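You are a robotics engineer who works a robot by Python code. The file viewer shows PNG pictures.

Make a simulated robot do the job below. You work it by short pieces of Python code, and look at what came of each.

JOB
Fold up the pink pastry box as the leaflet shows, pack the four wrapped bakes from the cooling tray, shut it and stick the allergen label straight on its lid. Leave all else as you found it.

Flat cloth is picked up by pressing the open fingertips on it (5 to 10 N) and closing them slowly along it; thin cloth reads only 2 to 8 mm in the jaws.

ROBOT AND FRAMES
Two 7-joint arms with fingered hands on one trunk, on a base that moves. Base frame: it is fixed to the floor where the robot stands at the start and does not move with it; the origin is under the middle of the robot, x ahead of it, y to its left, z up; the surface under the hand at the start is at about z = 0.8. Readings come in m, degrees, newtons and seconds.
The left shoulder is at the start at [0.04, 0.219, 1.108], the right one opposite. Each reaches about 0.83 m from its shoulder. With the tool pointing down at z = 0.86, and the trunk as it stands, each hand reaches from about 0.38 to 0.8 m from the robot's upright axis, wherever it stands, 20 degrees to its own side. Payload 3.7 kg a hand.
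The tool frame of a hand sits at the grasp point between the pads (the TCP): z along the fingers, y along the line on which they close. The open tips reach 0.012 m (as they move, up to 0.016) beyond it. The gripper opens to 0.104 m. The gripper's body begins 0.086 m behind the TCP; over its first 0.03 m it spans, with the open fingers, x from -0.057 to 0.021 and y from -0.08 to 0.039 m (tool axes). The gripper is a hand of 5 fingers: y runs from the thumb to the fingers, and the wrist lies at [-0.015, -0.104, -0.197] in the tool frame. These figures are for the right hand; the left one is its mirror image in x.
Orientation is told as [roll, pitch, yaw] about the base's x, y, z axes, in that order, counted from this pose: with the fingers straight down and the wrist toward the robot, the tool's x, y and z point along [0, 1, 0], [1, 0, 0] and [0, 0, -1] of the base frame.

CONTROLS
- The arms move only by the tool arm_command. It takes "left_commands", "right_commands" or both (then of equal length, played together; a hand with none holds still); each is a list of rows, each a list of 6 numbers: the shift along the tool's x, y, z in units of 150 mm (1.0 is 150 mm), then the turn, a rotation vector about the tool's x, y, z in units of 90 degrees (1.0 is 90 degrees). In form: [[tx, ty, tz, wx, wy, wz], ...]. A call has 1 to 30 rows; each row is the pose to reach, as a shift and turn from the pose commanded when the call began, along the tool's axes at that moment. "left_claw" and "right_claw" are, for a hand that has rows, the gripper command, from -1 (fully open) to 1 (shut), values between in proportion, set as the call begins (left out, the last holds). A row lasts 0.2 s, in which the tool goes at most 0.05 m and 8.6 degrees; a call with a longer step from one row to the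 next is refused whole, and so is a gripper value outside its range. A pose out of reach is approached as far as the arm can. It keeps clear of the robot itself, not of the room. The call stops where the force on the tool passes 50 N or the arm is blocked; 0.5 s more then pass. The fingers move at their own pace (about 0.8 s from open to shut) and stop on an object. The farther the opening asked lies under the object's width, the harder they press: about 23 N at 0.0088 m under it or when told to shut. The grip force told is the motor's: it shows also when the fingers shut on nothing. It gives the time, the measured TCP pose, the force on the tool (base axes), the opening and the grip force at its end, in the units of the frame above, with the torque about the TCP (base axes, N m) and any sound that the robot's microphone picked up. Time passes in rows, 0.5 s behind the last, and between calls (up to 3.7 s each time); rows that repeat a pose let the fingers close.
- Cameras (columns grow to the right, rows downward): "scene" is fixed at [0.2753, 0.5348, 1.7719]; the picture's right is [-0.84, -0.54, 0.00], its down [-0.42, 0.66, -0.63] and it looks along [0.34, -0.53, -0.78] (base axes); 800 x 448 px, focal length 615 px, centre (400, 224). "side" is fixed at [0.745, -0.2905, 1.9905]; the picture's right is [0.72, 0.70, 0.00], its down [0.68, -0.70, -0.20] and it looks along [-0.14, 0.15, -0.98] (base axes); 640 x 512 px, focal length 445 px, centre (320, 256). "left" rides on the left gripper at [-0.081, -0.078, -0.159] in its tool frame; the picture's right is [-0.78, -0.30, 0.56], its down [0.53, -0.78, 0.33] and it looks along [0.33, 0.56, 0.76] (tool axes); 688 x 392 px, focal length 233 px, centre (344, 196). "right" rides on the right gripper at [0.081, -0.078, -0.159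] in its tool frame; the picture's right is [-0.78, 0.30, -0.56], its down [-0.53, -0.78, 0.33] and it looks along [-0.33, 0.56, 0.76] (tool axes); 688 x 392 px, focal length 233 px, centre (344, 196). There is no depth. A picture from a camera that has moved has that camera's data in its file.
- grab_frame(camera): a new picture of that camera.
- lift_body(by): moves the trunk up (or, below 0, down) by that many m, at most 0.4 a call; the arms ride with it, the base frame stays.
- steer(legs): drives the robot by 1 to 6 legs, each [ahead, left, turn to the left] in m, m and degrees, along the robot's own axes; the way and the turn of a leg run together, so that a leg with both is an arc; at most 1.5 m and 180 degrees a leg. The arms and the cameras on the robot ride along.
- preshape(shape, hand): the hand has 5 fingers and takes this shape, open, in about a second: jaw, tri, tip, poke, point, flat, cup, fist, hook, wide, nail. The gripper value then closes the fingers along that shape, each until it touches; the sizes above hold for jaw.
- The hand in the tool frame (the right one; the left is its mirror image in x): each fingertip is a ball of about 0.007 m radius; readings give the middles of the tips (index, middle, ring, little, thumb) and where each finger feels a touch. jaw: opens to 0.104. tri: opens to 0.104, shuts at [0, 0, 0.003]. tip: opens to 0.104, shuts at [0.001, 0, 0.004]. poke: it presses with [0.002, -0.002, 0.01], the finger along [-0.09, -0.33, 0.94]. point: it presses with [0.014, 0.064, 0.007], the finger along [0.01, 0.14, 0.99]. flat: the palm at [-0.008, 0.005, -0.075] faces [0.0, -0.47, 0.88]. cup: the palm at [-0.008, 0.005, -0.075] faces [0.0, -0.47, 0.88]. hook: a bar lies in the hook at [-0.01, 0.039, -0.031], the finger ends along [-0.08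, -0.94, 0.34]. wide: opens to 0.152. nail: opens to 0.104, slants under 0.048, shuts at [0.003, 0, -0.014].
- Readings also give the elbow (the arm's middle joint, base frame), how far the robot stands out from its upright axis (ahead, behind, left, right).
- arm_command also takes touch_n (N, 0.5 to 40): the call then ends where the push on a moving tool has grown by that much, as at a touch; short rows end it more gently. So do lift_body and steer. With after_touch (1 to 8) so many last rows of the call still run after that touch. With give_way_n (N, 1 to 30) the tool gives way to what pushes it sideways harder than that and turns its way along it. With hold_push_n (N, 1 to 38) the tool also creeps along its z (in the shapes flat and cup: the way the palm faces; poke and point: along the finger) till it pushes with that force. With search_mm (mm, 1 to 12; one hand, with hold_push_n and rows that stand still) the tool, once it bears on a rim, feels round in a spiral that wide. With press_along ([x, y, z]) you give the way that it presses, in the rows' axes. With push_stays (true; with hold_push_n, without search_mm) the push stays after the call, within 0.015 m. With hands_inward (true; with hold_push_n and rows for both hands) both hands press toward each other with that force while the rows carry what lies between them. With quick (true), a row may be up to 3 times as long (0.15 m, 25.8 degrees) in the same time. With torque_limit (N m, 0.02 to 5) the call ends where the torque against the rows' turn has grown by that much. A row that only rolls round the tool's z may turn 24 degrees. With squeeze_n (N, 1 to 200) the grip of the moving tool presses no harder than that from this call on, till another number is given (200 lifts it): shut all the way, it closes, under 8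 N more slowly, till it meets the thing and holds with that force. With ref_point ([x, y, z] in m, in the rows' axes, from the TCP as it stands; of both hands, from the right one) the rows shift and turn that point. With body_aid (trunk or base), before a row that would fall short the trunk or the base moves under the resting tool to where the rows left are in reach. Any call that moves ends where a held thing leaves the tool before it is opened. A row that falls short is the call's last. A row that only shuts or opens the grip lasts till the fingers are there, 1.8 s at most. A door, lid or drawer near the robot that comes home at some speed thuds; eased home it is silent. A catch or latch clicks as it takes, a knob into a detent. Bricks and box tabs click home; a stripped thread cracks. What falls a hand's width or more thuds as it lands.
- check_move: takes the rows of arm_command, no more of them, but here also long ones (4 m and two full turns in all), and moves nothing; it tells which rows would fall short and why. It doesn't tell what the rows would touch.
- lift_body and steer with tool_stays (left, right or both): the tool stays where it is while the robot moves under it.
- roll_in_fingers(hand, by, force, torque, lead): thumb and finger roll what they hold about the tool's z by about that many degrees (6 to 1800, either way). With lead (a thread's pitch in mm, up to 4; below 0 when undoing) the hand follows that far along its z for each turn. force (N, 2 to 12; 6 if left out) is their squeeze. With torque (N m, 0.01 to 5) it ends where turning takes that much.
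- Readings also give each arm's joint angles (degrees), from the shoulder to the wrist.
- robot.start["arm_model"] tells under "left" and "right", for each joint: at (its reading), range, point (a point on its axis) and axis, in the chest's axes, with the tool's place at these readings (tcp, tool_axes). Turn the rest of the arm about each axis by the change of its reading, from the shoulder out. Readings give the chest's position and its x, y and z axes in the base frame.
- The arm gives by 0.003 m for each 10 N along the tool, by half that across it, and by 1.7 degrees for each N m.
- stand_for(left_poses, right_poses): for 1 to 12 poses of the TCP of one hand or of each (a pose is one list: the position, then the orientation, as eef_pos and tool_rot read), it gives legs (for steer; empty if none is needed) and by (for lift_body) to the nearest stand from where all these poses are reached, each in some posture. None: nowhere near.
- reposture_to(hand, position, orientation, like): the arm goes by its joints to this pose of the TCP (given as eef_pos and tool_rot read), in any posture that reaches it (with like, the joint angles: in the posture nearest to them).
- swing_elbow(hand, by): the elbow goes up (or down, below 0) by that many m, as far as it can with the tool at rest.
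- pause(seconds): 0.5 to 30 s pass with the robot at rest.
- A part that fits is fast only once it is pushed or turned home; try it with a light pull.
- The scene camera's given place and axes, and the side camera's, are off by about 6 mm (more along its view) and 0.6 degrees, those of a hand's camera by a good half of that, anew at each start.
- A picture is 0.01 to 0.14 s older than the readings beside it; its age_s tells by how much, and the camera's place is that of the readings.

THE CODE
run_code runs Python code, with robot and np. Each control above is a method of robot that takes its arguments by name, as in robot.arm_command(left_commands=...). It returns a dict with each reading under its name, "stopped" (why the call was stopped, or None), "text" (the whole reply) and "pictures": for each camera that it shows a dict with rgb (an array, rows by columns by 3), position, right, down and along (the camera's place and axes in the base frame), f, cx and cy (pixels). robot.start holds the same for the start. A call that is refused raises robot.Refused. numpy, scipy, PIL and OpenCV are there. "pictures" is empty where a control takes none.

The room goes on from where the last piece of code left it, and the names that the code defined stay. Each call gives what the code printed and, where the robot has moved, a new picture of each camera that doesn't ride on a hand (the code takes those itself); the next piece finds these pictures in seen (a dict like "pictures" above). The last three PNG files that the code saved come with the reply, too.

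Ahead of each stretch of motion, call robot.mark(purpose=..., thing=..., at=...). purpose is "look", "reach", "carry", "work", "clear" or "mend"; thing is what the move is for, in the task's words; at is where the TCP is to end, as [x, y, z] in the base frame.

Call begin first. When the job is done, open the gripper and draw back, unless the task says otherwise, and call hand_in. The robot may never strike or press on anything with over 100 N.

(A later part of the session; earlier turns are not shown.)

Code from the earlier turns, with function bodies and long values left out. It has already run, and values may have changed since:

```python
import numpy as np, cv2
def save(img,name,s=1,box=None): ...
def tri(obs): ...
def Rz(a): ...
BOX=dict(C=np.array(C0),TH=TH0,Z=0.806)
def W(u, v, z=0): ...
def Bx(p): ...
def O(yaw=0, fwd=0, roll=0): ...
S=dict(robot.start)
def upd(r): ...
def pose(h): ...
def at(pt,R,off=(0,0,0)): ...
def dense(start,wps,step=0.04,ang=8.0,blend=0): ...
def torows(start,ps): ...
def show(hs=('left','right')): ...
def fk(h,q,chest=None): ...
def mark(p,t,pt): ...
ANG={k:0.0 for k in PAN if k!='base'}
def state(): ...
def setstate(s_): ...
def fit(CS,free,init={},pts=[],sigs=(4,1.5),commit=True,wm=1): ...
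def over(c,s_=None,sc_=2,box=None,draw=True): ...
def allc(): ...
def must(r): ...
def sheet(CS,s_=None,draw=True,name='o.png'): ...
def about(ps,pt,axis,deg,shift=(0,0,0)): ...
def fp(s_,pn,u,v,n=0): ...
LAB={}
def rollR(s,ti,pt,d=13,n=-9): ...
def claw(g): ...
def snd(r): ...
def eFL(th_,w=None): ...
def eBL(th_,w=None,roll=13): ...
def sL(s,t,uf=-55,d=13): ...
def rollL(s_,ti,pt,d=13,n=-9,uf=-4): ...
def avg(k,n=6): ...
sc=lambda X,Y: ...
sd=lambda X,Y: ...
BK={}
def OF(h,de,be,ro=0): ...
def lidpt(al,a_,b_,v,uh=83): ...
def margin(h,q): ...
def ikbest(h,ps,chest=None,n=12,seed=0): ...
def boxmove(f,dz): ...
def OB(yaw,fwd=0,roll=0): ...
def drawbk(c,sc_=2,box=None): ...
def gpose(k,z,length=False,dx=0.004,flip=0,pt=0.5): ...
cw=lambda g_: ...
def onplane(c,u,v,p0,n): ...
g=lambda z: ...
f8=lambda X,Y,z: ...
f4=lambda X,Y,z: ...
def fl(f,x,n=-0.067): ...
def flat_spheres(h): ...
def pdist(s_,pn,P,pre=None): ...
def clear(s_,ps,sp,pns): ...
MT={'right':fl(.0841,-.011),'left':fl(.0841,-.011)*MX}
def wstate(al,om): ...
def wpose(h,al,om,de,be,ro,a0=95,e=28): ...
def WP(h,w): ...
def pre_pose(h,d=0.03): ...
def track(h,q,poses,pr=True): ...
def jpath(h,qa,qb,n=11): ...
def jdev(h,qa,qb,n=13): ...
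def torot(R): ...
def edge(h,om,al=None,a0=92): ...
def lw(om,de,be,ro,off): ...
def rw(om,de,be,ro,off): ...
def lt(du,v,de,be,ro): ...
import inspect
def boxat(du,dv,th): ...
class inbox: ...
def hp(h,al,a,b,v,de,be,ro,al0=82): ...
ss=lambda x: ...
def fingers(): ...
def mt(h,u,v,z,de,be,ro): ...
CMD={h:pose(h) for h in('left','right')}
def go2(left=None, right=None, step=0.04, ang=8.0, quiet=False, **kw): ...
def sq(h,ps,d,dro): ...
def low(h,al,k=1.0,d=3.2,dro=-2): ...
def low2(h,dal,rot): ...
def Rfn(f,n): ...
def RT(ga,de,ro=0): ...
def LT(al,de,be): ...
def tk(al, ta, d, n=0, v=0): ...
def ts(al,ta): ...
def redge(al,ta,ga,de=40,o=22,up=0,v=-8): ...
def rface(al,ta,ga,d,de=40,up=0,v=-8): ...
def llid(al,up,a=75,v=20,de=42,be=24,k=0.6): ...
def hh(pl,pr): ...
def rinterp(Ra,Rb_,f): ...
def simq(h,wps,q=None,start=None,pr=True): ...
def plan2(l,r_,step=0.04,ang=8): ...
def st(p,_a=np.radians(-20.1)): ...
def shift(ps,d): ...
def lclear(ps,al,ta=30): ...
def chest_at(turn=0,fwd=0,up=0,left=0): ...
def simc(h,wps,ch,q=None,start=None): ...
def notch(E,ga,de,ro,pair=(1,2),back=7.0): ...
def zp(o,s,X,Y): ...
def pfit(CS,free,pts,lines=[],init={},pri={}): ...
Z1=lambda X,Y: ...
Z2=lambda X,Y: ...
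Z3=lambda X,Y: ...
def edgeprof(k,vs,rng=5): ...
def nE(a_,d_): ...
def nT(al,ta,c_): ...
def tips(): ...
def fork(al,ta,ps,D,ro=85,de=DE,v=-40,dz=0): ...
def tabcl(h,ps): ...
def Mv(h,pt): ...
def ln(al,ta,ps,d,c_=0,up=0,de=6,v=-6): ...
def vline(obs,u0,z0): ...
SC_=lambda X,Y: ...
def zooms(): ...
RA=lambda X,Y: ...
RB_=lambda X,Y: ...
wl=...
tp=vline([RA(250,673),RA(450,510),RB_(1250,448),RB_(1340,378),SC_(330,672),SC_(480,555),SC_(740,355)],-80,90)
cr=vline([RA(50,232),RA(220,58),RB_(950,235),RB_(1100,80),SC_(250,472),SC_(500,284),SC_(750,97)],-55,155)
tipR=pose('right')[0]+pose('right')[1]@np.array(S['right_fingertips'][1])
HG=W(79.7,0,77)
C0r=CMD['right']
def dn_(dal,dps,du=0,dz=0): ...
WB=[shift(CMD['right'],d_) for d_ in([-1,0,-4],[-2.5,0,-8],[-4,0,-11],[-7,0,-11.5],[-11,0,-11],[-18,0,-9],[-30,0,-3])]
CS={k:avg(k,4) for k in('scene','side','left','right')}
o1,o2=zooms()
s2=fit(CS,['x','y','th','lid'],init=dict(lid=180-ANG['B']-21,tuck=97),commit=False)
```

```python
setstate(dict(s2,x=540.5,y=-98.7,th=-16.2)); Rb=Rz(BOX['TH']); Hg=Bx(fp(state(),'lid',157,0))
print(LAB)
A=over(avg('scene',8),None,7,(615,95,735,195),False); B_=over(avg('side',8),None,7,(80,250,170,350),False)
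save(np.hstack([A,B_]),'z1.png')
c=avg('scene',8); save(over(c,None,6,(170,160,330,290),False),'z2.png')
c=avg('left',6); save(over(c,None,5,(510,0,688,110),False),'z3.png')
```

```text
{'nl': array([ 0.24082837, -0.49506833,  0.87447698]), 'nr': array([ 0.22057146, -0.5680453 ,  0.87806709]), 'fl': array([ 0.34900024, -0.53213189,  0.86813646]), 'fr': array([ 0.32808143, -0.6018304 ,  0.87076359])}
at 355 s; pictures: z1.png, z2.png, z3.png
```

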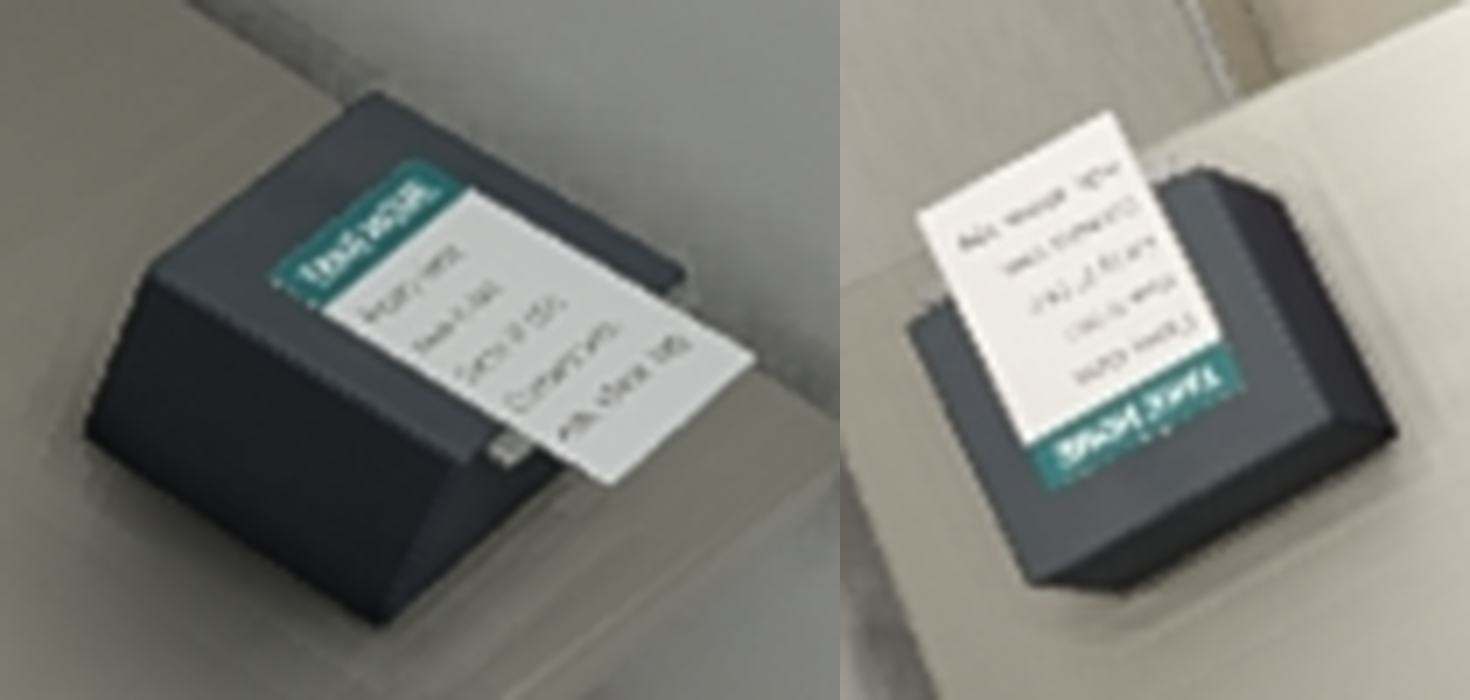

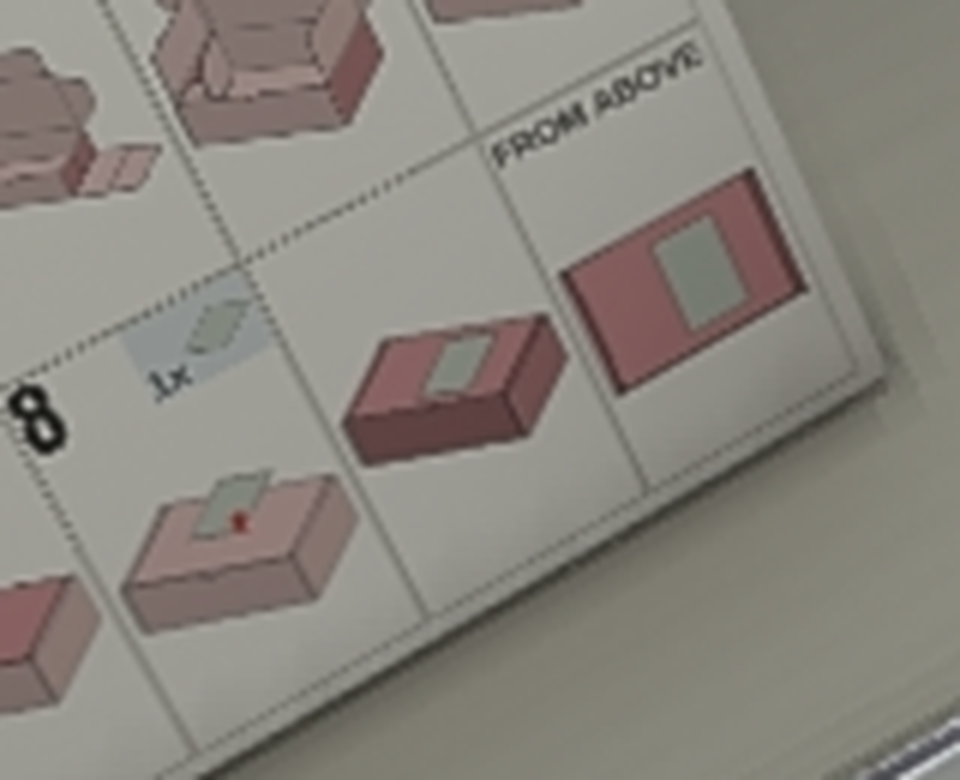

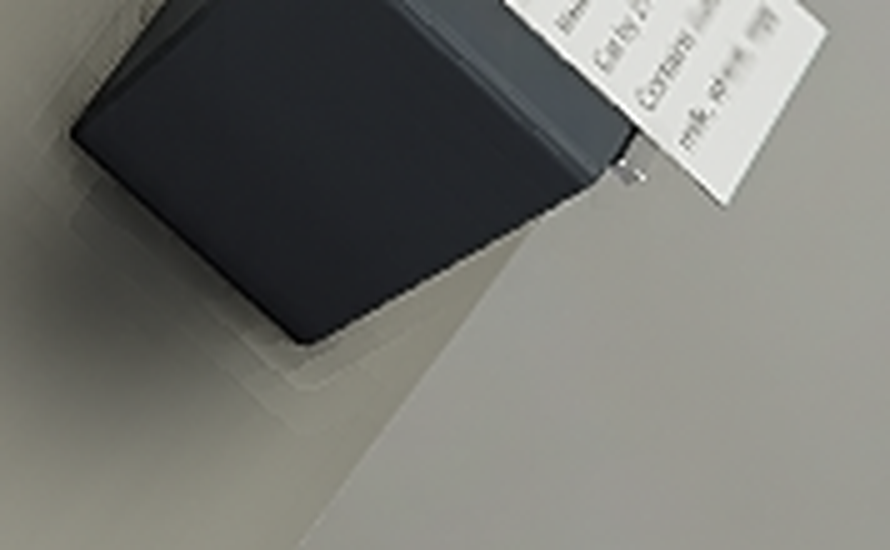

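```python
Ln=(LAB['nl']+LAB['nr'])/2; Lf=(LAB['fl']+LAB['fr'])/2; ldir=(Lf-Ln)/np.linalg.norm(Lf-Ln); lyaw=np.degrees(np.arctan2(ldir[1],ldir[0])); lp=np.degrees(np.arcsin(-ldir[2])); print(Ln,lyaw,lp,st(Ln))
for dy in(0,-12,10):
    RG_=OB(lyaw+dy,90-lp); G0=(Ln+ldir*0.008,RG_); Gp=(Ln-RG_[:,2]*0.055+[0,0,0.003],RG_)
    Rc=CMD['right'][1]; pc=CMD['right'][0]
    W1=(pc*0.6+Gp[0]*0.4+[-0.0,0,0.03],rinterp(Rc,RG_,0.45))
    print(dy,simq('right',[W1,Gp,G0])[:2],'wrist',np.round(st(G0[0]+RG_@[-0.015,-0.104,-0.197]),3))
    q=simq('right',[W1,Gp,G0],pr=False)[2]
    Rp_=O(dy,72); P_=(W(-45,-18,112),Rp_)
    print('   place',simq('right',[(G0[0]+[0,0,0.05],RG_),(P_[0]+[0,0,0.03],Rp_),P_],q=q,start=G0)[:2])
def lp_(al,up,a=115,v=0): return at(lidpt(al,a,-8.5-up,v,uh=Hg[0]),LT(14+0.3*(al-10),43,20),MT['left'])
Rl0=CMD['left'][1]; Lt_=lp_(20.4,6)
WLl=[at(W(98,-27,80),Rl0,MT['left']),at(W(88,-22,104),rinterp(Rl0,Lt_[1],0.2),MT['left']),at(W(35,-10,126),rinterp(Rl0,Lt_[1],0.65),MT['left']),at(W(-12,-2,138),Lt_[1],MT['left']),Lt_]
print([min(lclear(w_,20.4,97).values()) for w_ in dense(CMD['left'],WLl,0.03,8)],lclear(lp_(0,0),0,90),simq('left',WLl[2:]+[lp_(0,-6)])[:2])
```

```text
[ 0.23069992 -0.53155681  0.87627204] -18.18467449875795 3.4393668793865593 [ 0.39932362 -0.41989969]
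   right [  66.   59. -116.  141.  -49.  -75.  157.] elbow [-0.05 -0.45  1.05] t -0.44
   right [  57.   74. -125.   90.  -90. -101.  169.] elbow [-0.13 -0.45  1.06] t -0.46
   right [  48.   69. -107.   83.  -90.  -91.  169.] elbow [-0.11 -0.44  1.03] t -0.46
0 (3, np.float64(20.0)) wrist [ 0.205 -0.441]
   right [  58.   75. -111.   91.  -90.  -86.  169.] elbow [-0.13 -0.45  1.07] t -0.47
   right [ 59.  14. -99. 101. -53. -85. 101.] elbow [ 0.14 -0.31  0.96] t -0.24
   right [  56.   13. -101.   97.  -56.  -85.  105.] elbow [ 0.14 -0.31  0.95] t -0.24
   place (3, np.float64(13.5))
   right [  89.   38. -142.  141.  -36. -101.  169.] elbow [ 0.08 -0.42  1.11] t -0.37
   right [  69.   68. -143.   96.  -76. -111.  159.] elbow [-0.09 -0.45  1.07] t -0.46
   right [  69.   61. -139.   86.  -69. -105.  164.] elbow [-0.06 -0.45  1.05] t -0.44
-12 (3, np.float64(27.8)) wrist [ 0.205 -0.399]
   right [  79.   69. -140.   96.  -73.  -99.  159.] elbow [-0.09 -0.46  1.09] t -0.46
   right [  70.    2. -112.   95.  -38. -107.  105.] elbow [ 0.2  -0.27  1.01] t -0.19
   right [  67.    1. -114.   91.  -40. -107.  108.] elbow [ 0.19 -0.26  0.99] t -0.18
   place (5, np.float64(0.0))
   right [ 31.  66. -77. 141. -52. -55. 150.] elbow [-0.12 -0.43  1.  ] t -0.45
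   right [  72.   72. -144.   90.  -91. -105.  169.] elbow [-0.11 -0.45  1.08] t -0.46
   right [  63.   68. -126.   86.  -90.  -95.  169.] elbow [-0.1  -0.45  1.06] t -0.46
10 (3, np.float64(54.0)) wrist [ 0.212 -0.476]
   right [  76.   73. -135.   93.  -90.  -91.  169.] elbow [-0.12 -0.45  1.09] t -0.47
   right [  73.   16. -115.  104.  -47.  -85.  117.] elbow [ 0.16 -0.34  1.03] t -0.26
   right [  70.   15. -117.  100.  -50.  -86.  120.] elbow [ 0.16 -0.33  1.01] t -0.25
   place (3, np.float64(51.1))
   left [ 73.  43. -63.  94.  86. -77.  27.] elbow [0.43 0.32 1.06] t 0.45
   left [ 69.  52. -63. 114.  77. -71.  30.] elbow [0.42 0.37 1.06] t 0.49
   left [ 68.  53. -63. 116.  76. -70.  32.] elbow [0.41 0.38 1.06] t 0.50
   left [ 59.  56. -67. 122.  60. -61.  36.] elbow [0.4  0.4  1.03] t 0.51
[9.4, 17.9, 19.5, 20.5, 20.9, 18.7, 15.8, 6.0] {'index': 8.2, 'middle': 0.0, 'ring': 1.8, 'little': 11.3, 'thumb': 41.8, 'palm': 55.1} (22, np.float64(0.0))
at 355 s; pictures: none, as the robot has not moved
```

```python
def sols(h,ps,n=16):
    for q in ikbest(h,ps,n=n):
        e=fk(h,q)[2][3]; print('    ',np.round(q),'margin %d'%margin(h,q),'elbow',np.round(e,2),'t %.2f'%st(e)[1])
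for dy in(0,-15):
    RG_=OB(lyaw+dy,90-lp); G0=(Ln+ldir*0.008,RG_); print(dy,'grasp'); sols('right',G0)
    print(dy,'place'); sols('right',(W(-45,-18,112),O(dy,72)))
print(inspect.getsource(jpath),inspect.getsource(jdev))
```

```text
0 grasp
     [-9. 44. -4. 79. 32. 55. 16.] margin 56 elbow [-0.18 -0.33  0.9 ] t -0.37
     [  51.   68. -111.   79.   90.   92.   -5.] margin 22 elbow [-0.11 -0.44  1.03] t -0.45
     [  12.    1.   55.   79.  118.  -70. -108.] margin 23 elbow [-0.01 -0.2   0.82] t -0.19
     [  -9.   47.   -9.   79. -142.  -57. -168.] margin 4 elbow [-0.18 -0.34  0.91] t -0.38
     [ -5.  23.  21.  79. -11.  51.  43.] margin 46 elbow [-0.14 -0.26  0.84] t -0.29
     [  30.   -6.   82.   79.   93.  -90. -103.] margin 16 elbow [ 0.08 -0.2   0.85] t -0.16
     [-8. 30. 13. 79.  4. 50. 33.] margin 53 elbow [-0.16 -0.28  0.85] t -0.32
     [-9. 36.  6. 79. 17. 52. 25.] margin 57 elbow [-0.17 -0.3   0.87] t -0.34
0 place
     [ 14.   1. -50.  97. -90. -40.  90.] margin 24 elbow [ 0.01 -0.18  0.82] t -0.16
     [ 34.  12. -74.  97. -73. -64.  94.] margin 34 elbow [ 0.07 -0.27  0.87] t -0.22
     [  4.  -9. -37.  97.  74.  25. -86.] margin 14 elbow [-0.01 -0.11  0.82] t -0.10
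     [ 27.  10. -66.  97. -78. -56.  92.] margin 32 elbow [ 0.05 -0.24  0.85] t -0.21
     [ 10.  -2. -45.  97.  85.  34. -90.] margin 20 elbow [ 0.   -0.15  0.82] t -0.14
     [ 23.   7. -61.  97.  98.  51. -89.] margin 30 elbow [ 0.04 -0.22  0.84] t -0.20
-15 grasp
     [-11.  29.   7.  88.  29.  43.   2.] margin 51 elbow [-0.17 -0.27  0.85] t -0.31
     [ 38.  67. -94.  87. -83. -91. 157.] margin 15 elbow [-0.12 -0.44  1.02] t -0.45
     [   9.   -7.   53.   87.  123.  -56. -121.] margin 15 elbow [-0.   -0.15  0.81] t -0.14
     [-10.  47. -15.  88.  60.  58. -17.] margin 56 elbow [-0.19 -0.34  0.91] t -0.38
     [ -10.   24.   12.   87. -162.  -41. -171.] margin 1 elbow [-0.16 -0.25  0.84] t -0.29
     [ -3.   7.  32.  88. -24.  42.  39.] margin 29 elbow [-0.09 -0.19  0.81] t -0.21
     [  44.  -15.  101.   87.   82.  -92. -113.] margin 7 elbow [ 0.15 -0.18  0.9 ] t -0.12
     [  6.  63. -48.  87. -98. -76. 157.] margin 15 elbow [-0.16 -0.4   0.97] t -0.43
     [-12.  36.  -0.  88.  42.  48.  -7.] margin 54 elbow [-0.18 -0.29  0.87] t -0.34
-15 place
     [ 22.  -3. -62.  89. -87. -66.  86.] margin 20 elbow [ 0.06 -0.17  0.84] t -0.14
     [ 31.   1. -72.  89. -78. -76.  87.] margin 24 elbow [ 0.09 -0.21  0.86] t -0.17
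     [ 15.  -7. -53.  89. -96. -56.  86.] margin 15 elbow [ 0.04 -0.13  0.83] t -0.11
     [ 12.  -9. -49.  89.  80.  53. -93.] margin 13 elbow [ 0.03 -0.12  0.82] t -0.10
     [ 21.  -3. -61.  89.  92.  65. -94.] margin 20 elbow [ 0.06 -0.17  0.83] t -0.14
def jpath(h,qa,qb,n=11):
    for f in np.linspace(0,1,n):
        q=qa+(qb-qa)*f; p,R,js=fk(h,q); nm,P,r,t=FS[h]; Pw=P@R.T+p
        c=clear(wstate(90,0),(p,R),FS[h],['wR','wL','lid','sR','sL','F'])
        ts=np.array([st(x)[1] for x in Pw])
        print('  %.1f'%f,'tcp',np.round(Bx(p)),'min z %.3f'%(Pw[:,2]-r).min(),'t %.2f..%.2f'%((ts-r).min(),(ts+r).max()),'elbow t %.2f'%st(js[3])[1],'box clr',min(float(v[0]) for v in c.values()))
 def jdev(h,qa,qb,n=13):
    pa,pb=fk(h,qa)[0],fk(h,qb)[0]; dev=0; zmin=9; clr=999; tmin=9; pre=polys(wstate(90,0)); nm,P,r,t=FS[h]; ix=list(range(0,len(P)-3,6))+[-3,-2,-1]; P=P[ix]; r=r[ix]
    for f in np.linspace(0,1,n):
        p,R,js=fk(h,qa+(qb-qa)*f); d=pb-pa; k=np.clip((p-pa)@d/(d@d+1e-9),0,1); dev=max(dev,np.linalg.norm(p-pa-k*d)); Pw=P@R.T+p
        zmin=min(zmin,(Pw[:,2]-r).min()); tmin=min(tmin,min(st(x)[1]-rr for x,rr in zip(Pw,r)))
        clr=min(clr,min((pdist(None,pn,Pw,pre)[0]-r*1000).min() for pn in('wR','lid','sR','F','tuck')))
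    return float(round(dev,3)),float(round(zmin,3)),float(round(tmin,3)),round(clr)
at 355 s; pictures: none, as the robot has not moved
```

```python
mark('reach','lid of the pastry box',Lt_[0])
r=must(go2(WLl,None,step=0.03,ang=7,quiet=True))
WP_=[lp_(20.4,0),lp_(15,-2),lp_(10,-3),lp_(5,-4),lp_(0,-5),lp_(-1,-8)]
mark('work','lid of the pastry box, shut it',WP_[-1][0])
r=go2(WP_,None,step=0.005,quiet=True,touch_n=14); show(['left']); tips(); snd(r)
CS={k:avg(k,4) for k in('scene','side','left','right')}; o1,o2=zooms()
```

```text
left box [-122.1   61.9   67.1] rot [-7.5, -2.5, -58.6] F(box) [-0.6  2.7 13.5] gap 0.0 grip 0.0 flat elbow t,z 0.514 1.0368 q [59.7, 57.4, -68.1, 123.3, 58.7, -57.9, 36.6]
   index [-56.  -10.1  99.6] middle [-35.9  -0.2  90.2] thumb [-104.6   -0.3  122.4]
   t 361.0 stopped None ['left_touch: [-, [0.0111, 0.1069, -0.0164], [0.0332, 0.0981, -0.0176], -, [-0.0471, 0.0578, -0.0407]]', 'right_touch: [[0.0128, 0.0944, -0.0256], -, -, -, -]']
left [[-56.0, -10.1, 99.6], [-35.9, -0.2, 90.2], [-26.0, 23.1, 90.7], [-27.6, 55.4, 99.3], [-104.6, -0.3, 122.4]] [None, [-34.9, 0.0, 86.6], [-26.4, 22.2, 84.5], None, [-108.9, -6.2, 116.1]]
right [[-108.5, -4.6, 110.9], [-105.3, -6.1, 90.6], [-121.2, -8.8, 72.1], [-153.9, -13.1, 60.8], [-139.6, -8.5, 157.0]] [[-109.5, -5.2, 116.4], None, None, None, None]
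(np.int64(369), 0) (np.int64(278), np.int64(103))
at 361 s; pictures: scene, side, z1.png, z2.png
```

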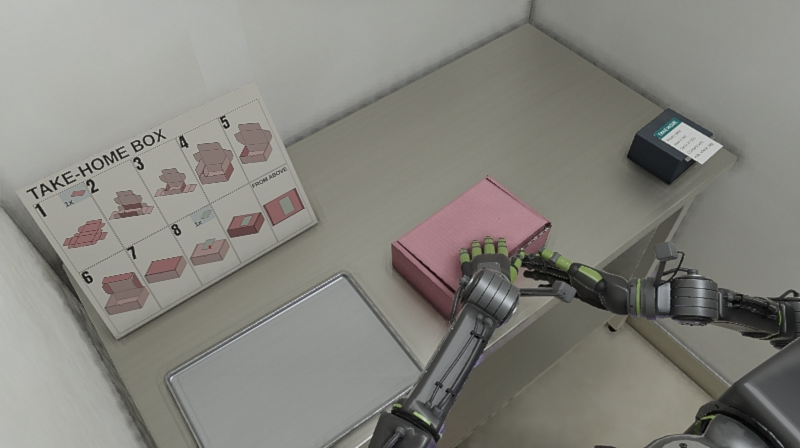

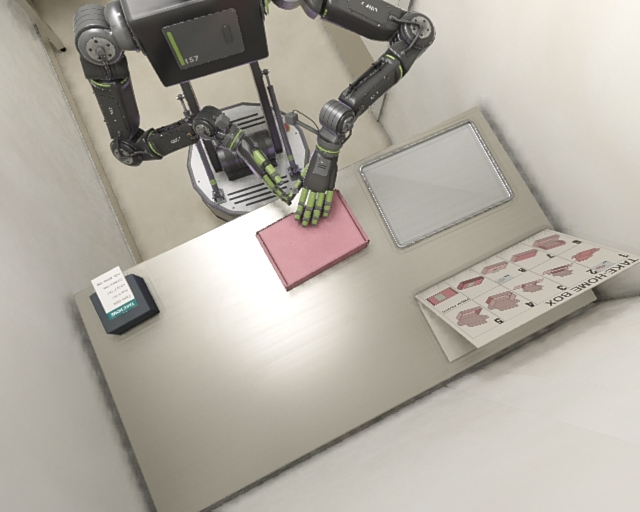

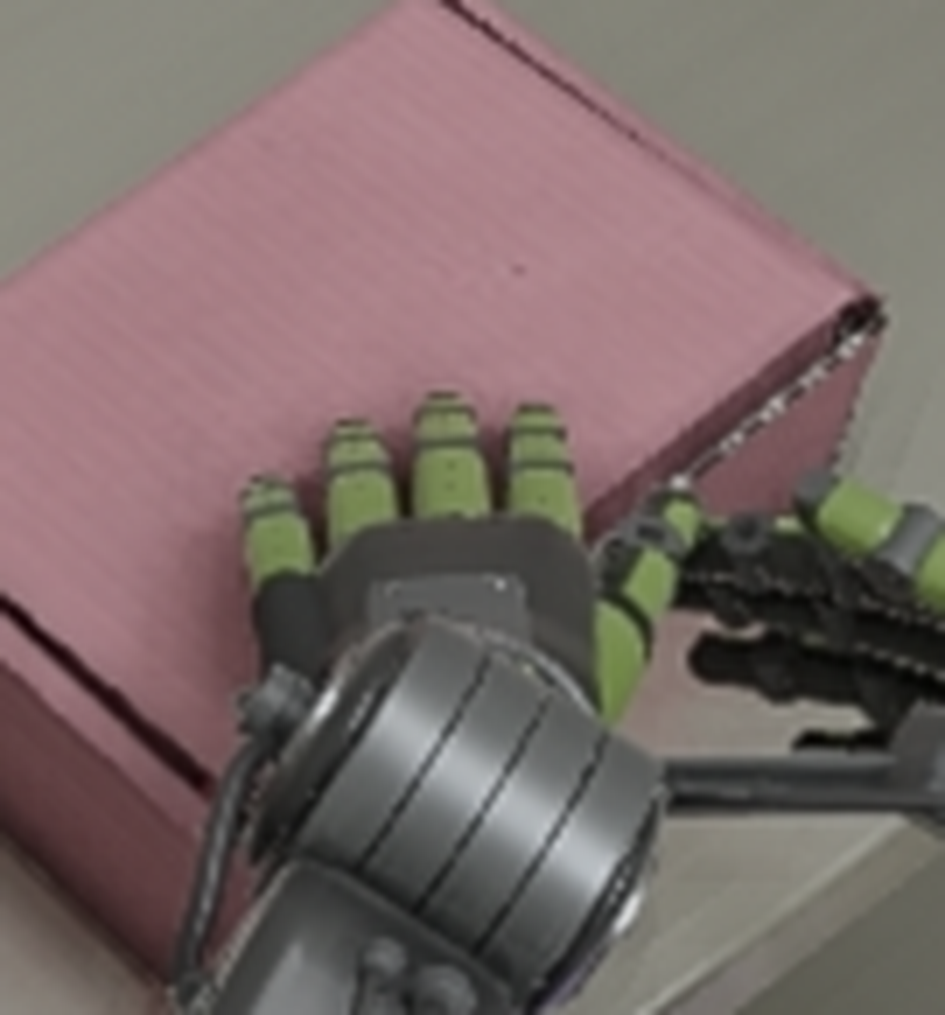

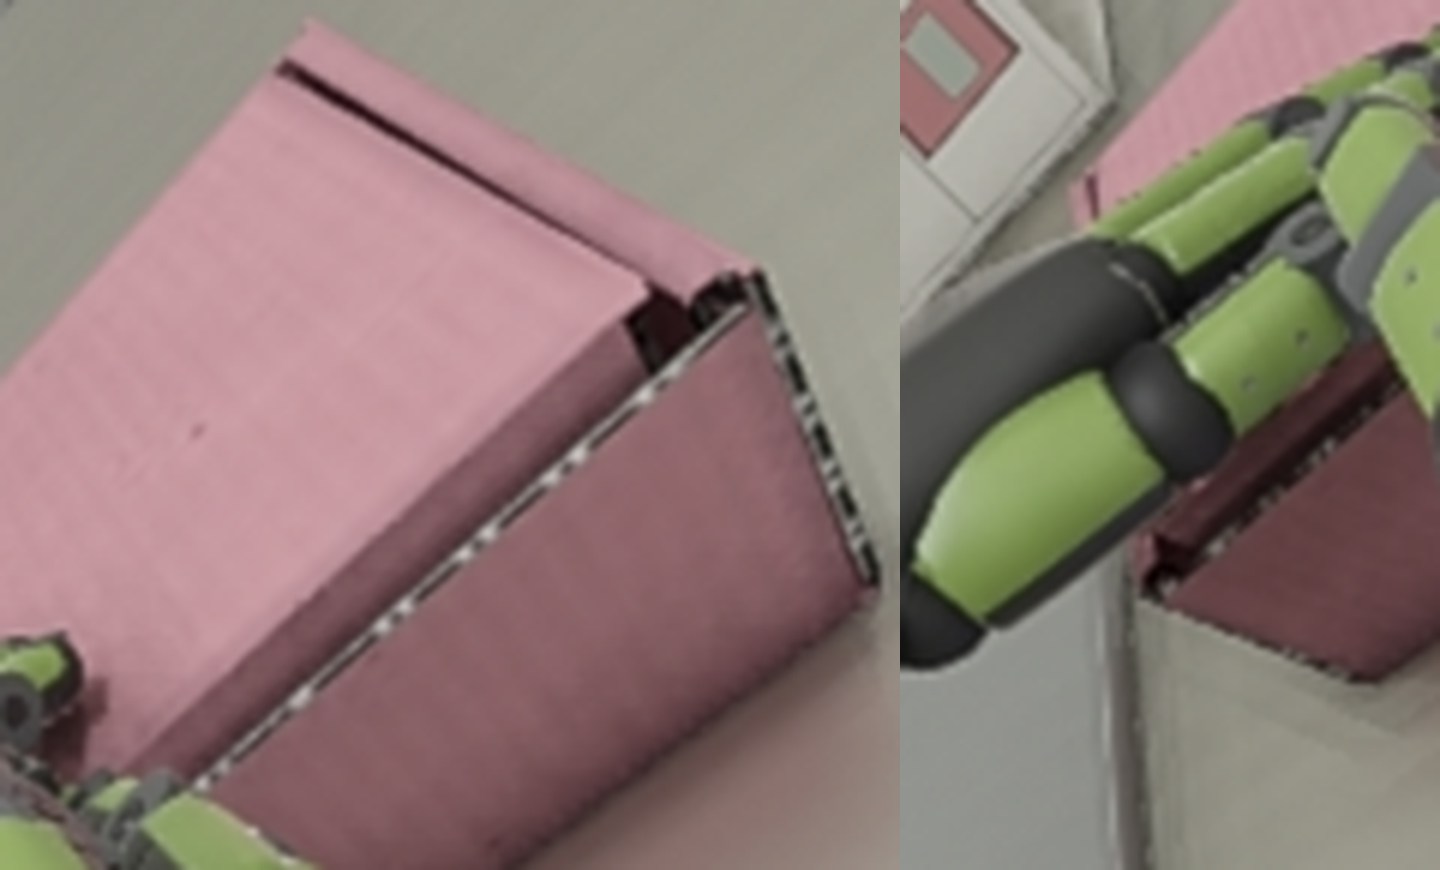

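```python
show(['right'])
WB=[shift(CMD['right'],d_) for d_ in([-8,-12,-6],[-18,-40,-4],[-24,-75,8])]
print([hh(pose('left'),w_) for w_ in WB],simq('right',WB[-1:])[:2])
mark('mend','right hand clear of the left thumb',WB[-1][0])
r=must(go2(None,WB,step=0.025,quiet=True)); show(); tips()
CS={k:avg(k,4) for k in('scene','side','left','right')}; o1,o2=zooms()
```

```text
right box [-188.1   53.4  127.2] rot [77.7, 17.2, -39.8] F(box) [-1.6  0.3 -6.4] gap 0.096 grip 0.0 flat elbow t,z -0.243 0.8345 q [17.6, 16.1, -55.3, 131.2, -1.3, -60.4, 123.2]
   index [-108.5   -4.6  110.9] middle [-105.3   -6.1   90.6] thumb [-139.6   -8.5  157. ]
   t 361.0 stopped None ['left_touch: [-, [0.0111, 0.1069, -0.0164], [0.0332, 0.0981, -0.0176], -, [-0.0471, 0.0578, -0.0407]]', 'right_touch: [[0.0128, 0.0944, -0.0256], -, -, -, -]']
   right [ 15.  33. -48. 141.   8. -55. 124.] elbow [-0.07 -0.32  0.86] t -0.32
[(5, 'thumb', 'index'), (34, 'thumb', 'index'), (68, 'thumb', 'index')] (3, np.float64(0.0))
left box [-122.4   61.5   65.2] rot [-6.8, -2.7, -58.8] F(box) [-1.4  2.3 10.4] gap 0.0 grip 0.0 flat elbow t,z 0.513 1.0408 q [59.6, 57.3, -68.3, 123.6, 57.6, -58.1, 36.8]
   index [-56.9 -10.9  98. ] middle [-36.1  -0.7  89.2] thumb [-107.     0.1  119.6]
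right box [-212.5  -21.2  137.1] rot [77.8, 15.9, -39.7] F(box) [-0.1 -0.4 -0.8] gap 0.096 grip 0.1 flat elbow t,z -0.324 0.8624 q [14.6, 32.1, -48.4, 141.1, 6.7, -55.7, 124.1]
   index [-132.9  -80.1  126.9] middle [-128.9  -81.   102.8] thumb [-164.6  -82.9  168.4]
   t 362.5 stopped None ['left_touch: [-, [0.011, 0.1065, -0.0156], [0.0326, 0.0975, -0.0188], -, -]']
left [[-56.9, -10.9, 98.0], [-36.1, -0.7, 89.2], [-26.7, 22.2, 89.6], [-28.2, 54.5, 98.4], [-107.0, 0.1, 119.6]] [None, [-36.0, -0.7, 84.4], [-27.8, 21.5, 84.6], None, None]
right [[-132.9, -80.1, 126.9], [-128.9, -81.0, 102.8], [-144.4, -83.8, 83.9], [-176.9, -88.3, 72.0], [-164.6, -82.9, 168.4]] [[-133.7, -79.9, 128.5], None, None, None, None]
(np.int64(307), np.int64(42)) (np.int64(250), np.int64(123))
at 362 s; pictures: scene, side, z1.png, z2.png
```

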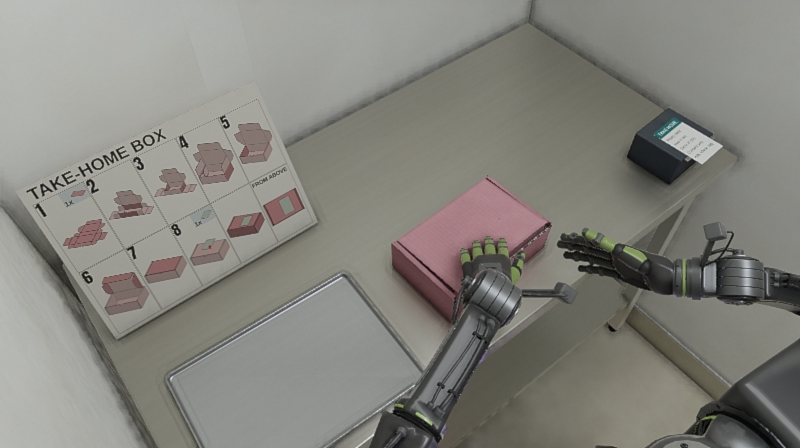

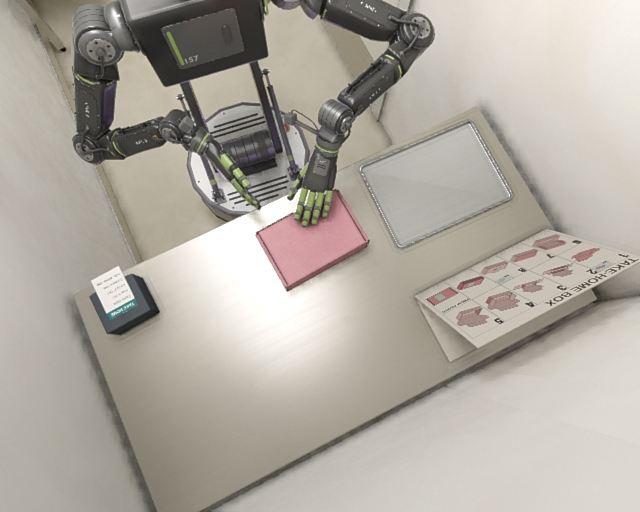

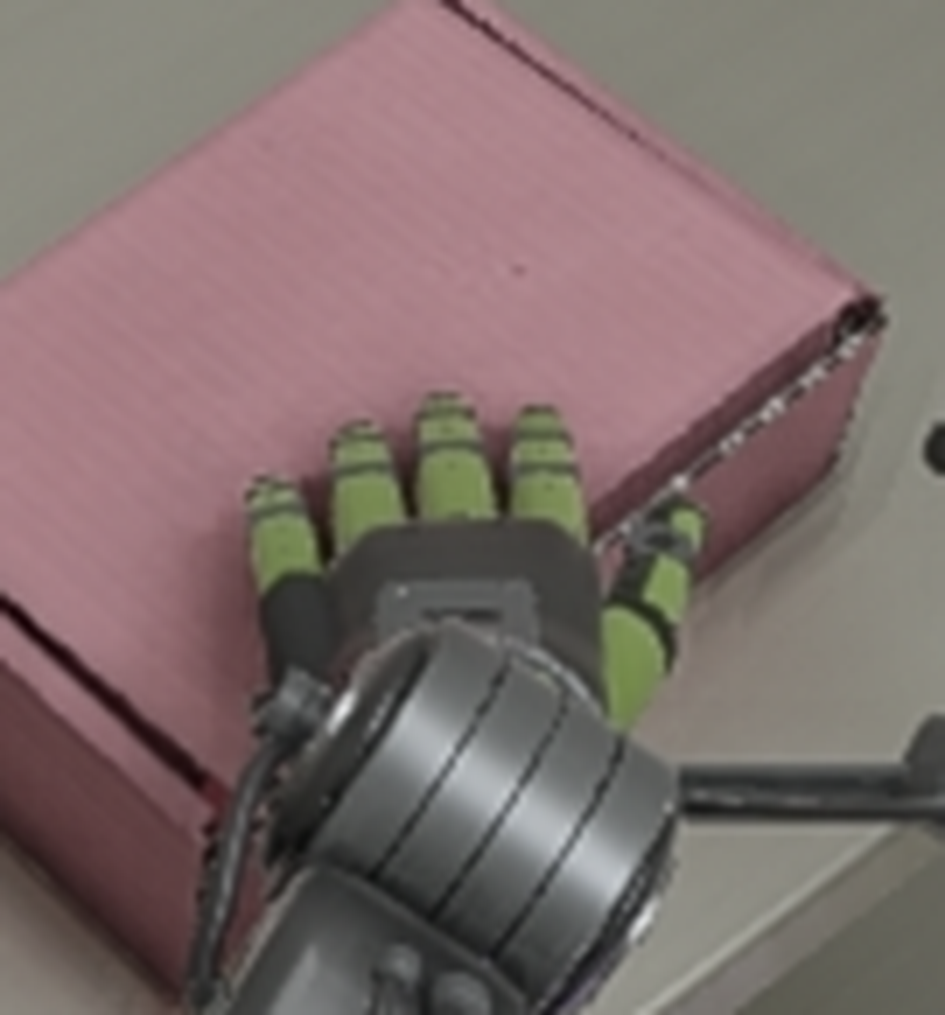

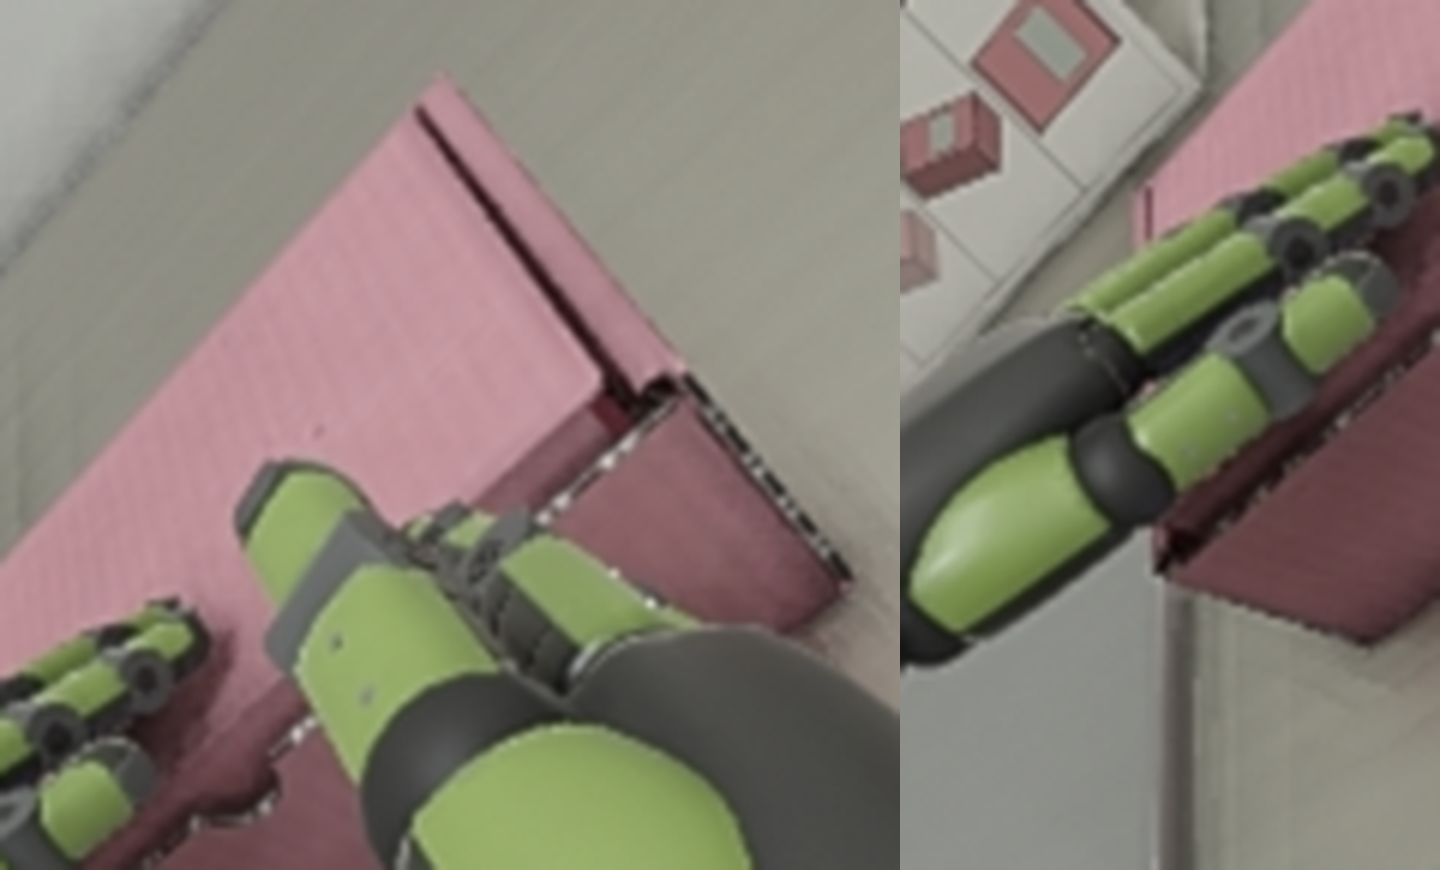

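```python
A=over(CS['scene'],None,12,(475,168,560,255),False); save(A,'z1.png')
C_=over(CS['right'],None,11,(365,45,460,150),False); save(C_,'z2.png')
B_=over(CS['side'],None,8,(248,182,378,296),False); save(B_,'z3.png')
```

```text
at 362 s; pictures: z1.png, z2.png, z3.png
```

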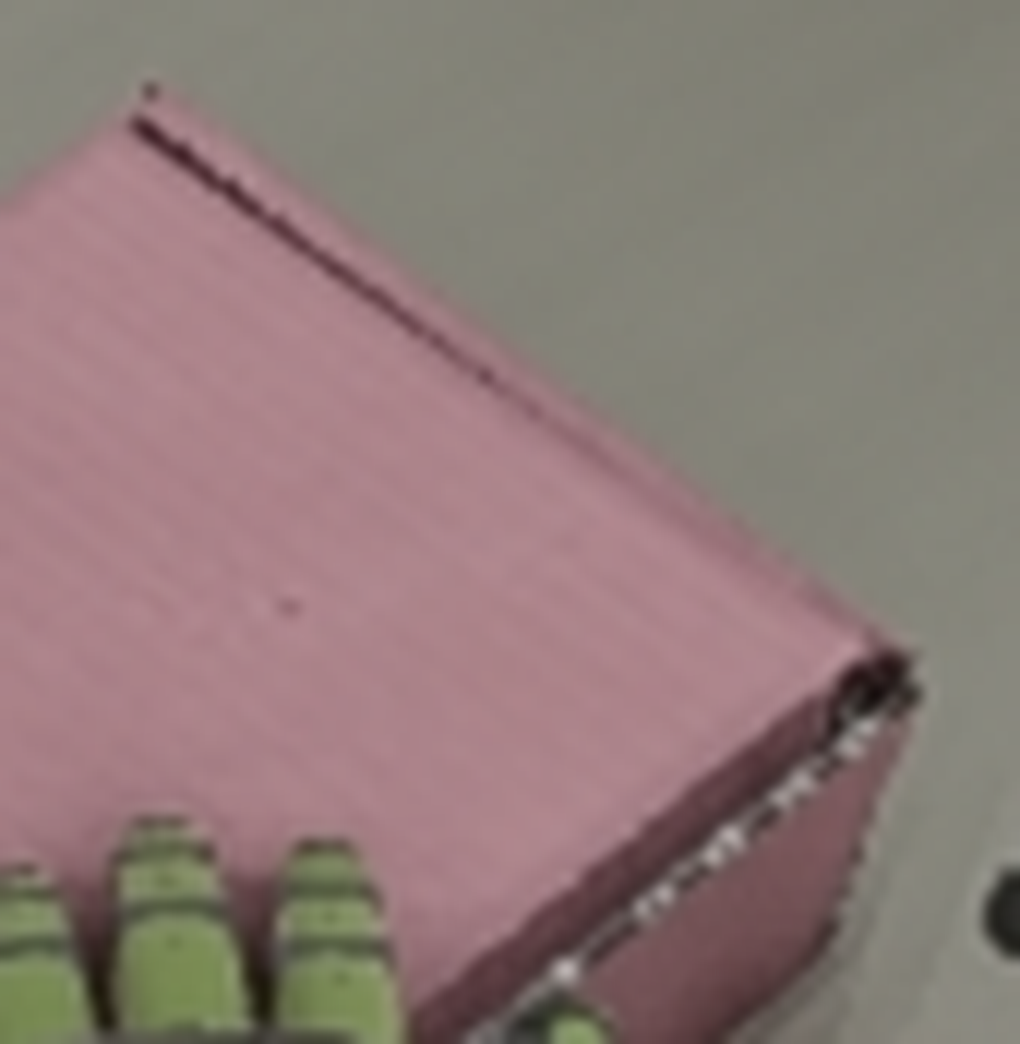

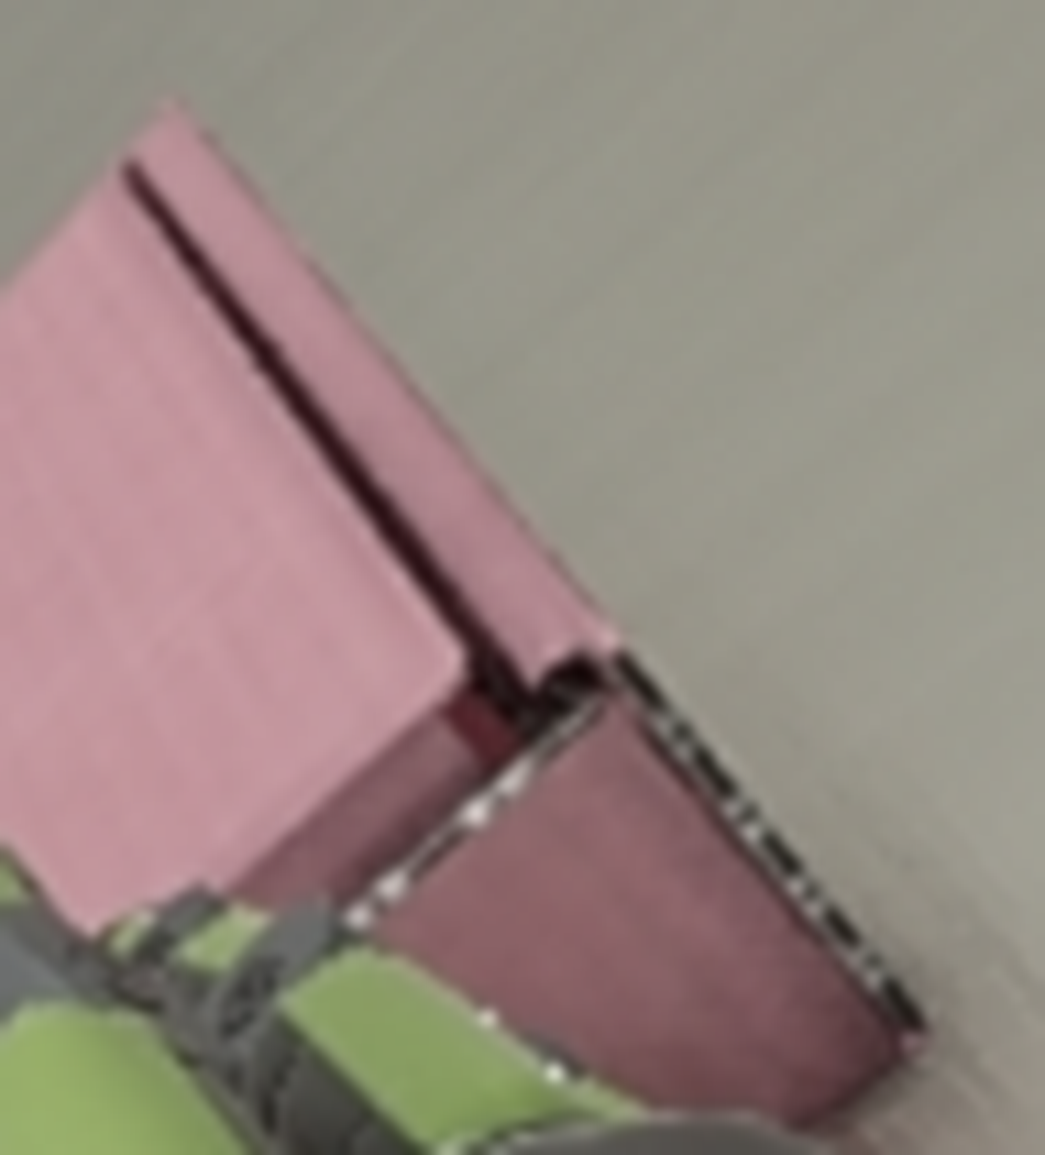

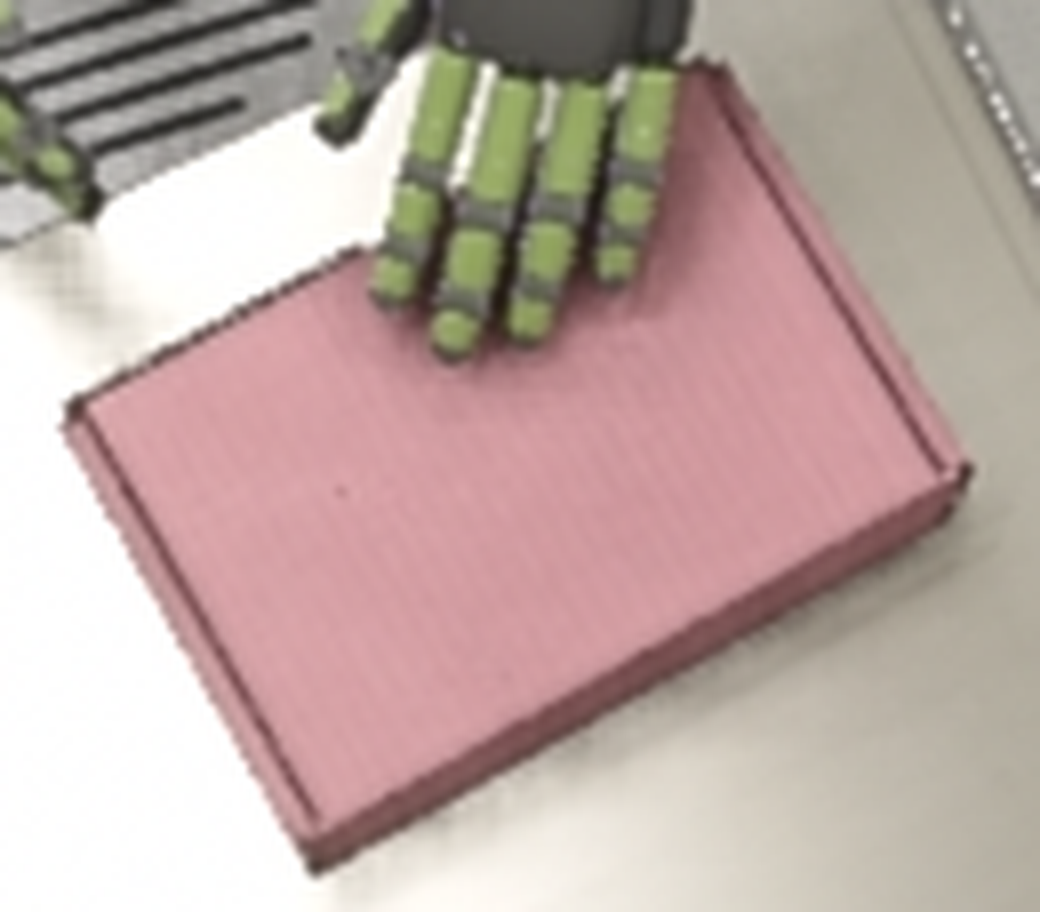

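```python
Sx=lambda X,Y:(CS['scene'],*zp((475,168),12,X,Y)); Rx=lambda X,Y:(CS['right'],*zp((365,45),11,X,Y)); Dx=lambda X,Y:(CS['side'],*zp((248,182),8,X,Y))
for nm,obs in(('lid front right',[Sx(868,645),Rx(468,664),Dx(88,408)]),('lid back right',[Sx(128,125),Rx(120,168),Dx(318,820)]),('wall back outer',[Sx(152,85),Rx(175,92),Dx(302,845)]),('wall front outer',[Sx(908,655),Rx(620,640),Dx(64,428)]),('bottom front right',[Sx(828,955),Rx(925,1035)])):
    p,res_=tri(obs); print(nm,np.round(Bx(p),1),np.round(res_,1))
print('crease',vline([('scene',zp((475,168),12,*p)) for p in((480,958),(800,695))]+[('right',zp((365,45),11,*p)) for p in((260,862),(420,718))],-75,82))
print('F top',vline([('scene',zp((475,168),12,*p)) for p in((570,968),(795,790))]+[('right',zp((365,45),11,*p)) for p in((392,888),(515,780))],-82,75))
```

```text
lid front right [ -75.3 -113.6   86.6] [0. 0. 0.]
lid back right [  77.  -112.7   78.4] [0. 0. 0.]
wall back outer [  81.3 -122.6   77.7] [0. 0. 0.]
wall front outer [ -76.2 -124.5   76.1] [0. 0. 0.]
bottom front right [ -79.4 -123.1    1.5] [0. 0.]
crease (array([-75.1,  85. ]), array([-0.3,  0.3,  0. , -0. ]))
F top (array([-82.2,  75.9]), array([ 0., -0., -0.,  0.]))
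at 362 s; pictures: none, as the robot has not moved
```

```python
print({k:{a_:(np.round(b_,4) if not isinstance(b_,str) else b_) for a_,b_ in v.items()} if isinstance(v,dict) else v for k,v in BK.items()})
c=avg('right',8); im=over(c,None,5,(270,90,460,250),False); im=np.clip(255*(im/255.)**0.7,0,255).astype(np.uint8); save(im,'z1.png')
c=avg('left',8); im=over(c,None,2,(0,0,688,392),False); save(im,'z2.png'); print(Bx(c['position']))
print(S['text'][-900:])
```

```text
{'NOUGAT': {'c': array([0.6304, 0.1664, 0.8161]), 'L': np.float64(0.109), 'W': np.float64(0.0338), 'ang': np.float64(-18.9023), 'P': array([[0.6758, 0.1326, 0.8165],
       [0.6881, 0.165 , 0.816 ],
       [0.5847, 0.1995, 0.8153],
       [0.5731, 0.1687, 0.8165]])}, 'BRITTLE': {'c': array([0.7279, 0.2649, 0.8152]), 'L': np.float64(0.1084), 'W': np.float64(0.0487), 'ang': np.float64(-115.8), 'P': array([[0.7261, 0.2054, 0.814 ],
       [0.6819, 0.2272, 0.8159],
       [0.7298, 0.3236, 0.8171],
       [0.7736, 0.3036, 0.8138]])}, 'BROWNIE': {'c': array([0.5985, 0.2728, 0.8143]), 'L': np.float64(0.0889), 'W': np.float64(0.0491), 'ang': np.float64(-69.3909), 'P': array([[0.5912, 0.2224, 0.8149],
       [0.6372, 0.2401, 0.8129],
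       [0.6056, 0.3234, 0.8145],
       [0.5601, 0.3055, 0.815 ]])}, 'SHORTBREAD': {'c': array([0.7112, 0.382 , 0.818 ]), 'L': np.float64(0.1086), 'W': np.float64(0.0387), 'ang': np.float64(-12.7913), 'P': array([[0.7602, 0.3511, 0.8176],
       [0.7681, 0.3889, 0.818 ],
       [0.6627, 0.4129, 0.8187],
       [0.6537, 0.3752, 0.8176]])}}
[-227.89339693   72.39411539  226.42502598]
les: [59.6, 57.3, -68.3, 123.6, 57.6, -58.1, 36.8]
left_elbow: [0.3919, 0.4029, 1.0408]
right_eef_pos: [0.3305, -0.0598, 0.9391]
right_tool_rot: [77.8, 15.9, -39.7]
right_contact_force: [-0.2, -0.4, -0.8]
right_wrist_torque: [0.04, -0.02, -0.01]
right_finger_gap: 0.096
right_finger_force: 0.1
right_shape: flat
right_fingertips: [[0.0116, 0.0956, -0.0252], [-0.0099, 0.1061, -0.0198], [-0.033, 0.0987, -0.0238], [-0.0553, 0.075, -0.0364], [0.0399, 0.0573, -0.0469]]
right_joint angles: [14.6, 32.1, -48.4, 141.1, 6.7, -55.7, 124.1]
right_elbow: [-0.0662, -0.3212, 0.8624]
right joints allow a turn about the tool's z of: [90.0, -340.0]
trunk travel left (down, up): [-0.363, 0.108]
robot x, y, heading: [-0.0071, 0.0694, -26.9]
stands out: [0.545, 0.368, 0.547, 0.45]
chest position: [-0.0071, 0.071, 1.1249]
chest axes: [[0.8928, -0.4506, 0.0006], [0.4506, 0.8927, -0.0006], [-0.0003, 0.0008, 1.0]]
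at 362 s; pictures: z1.png, z2.png
```

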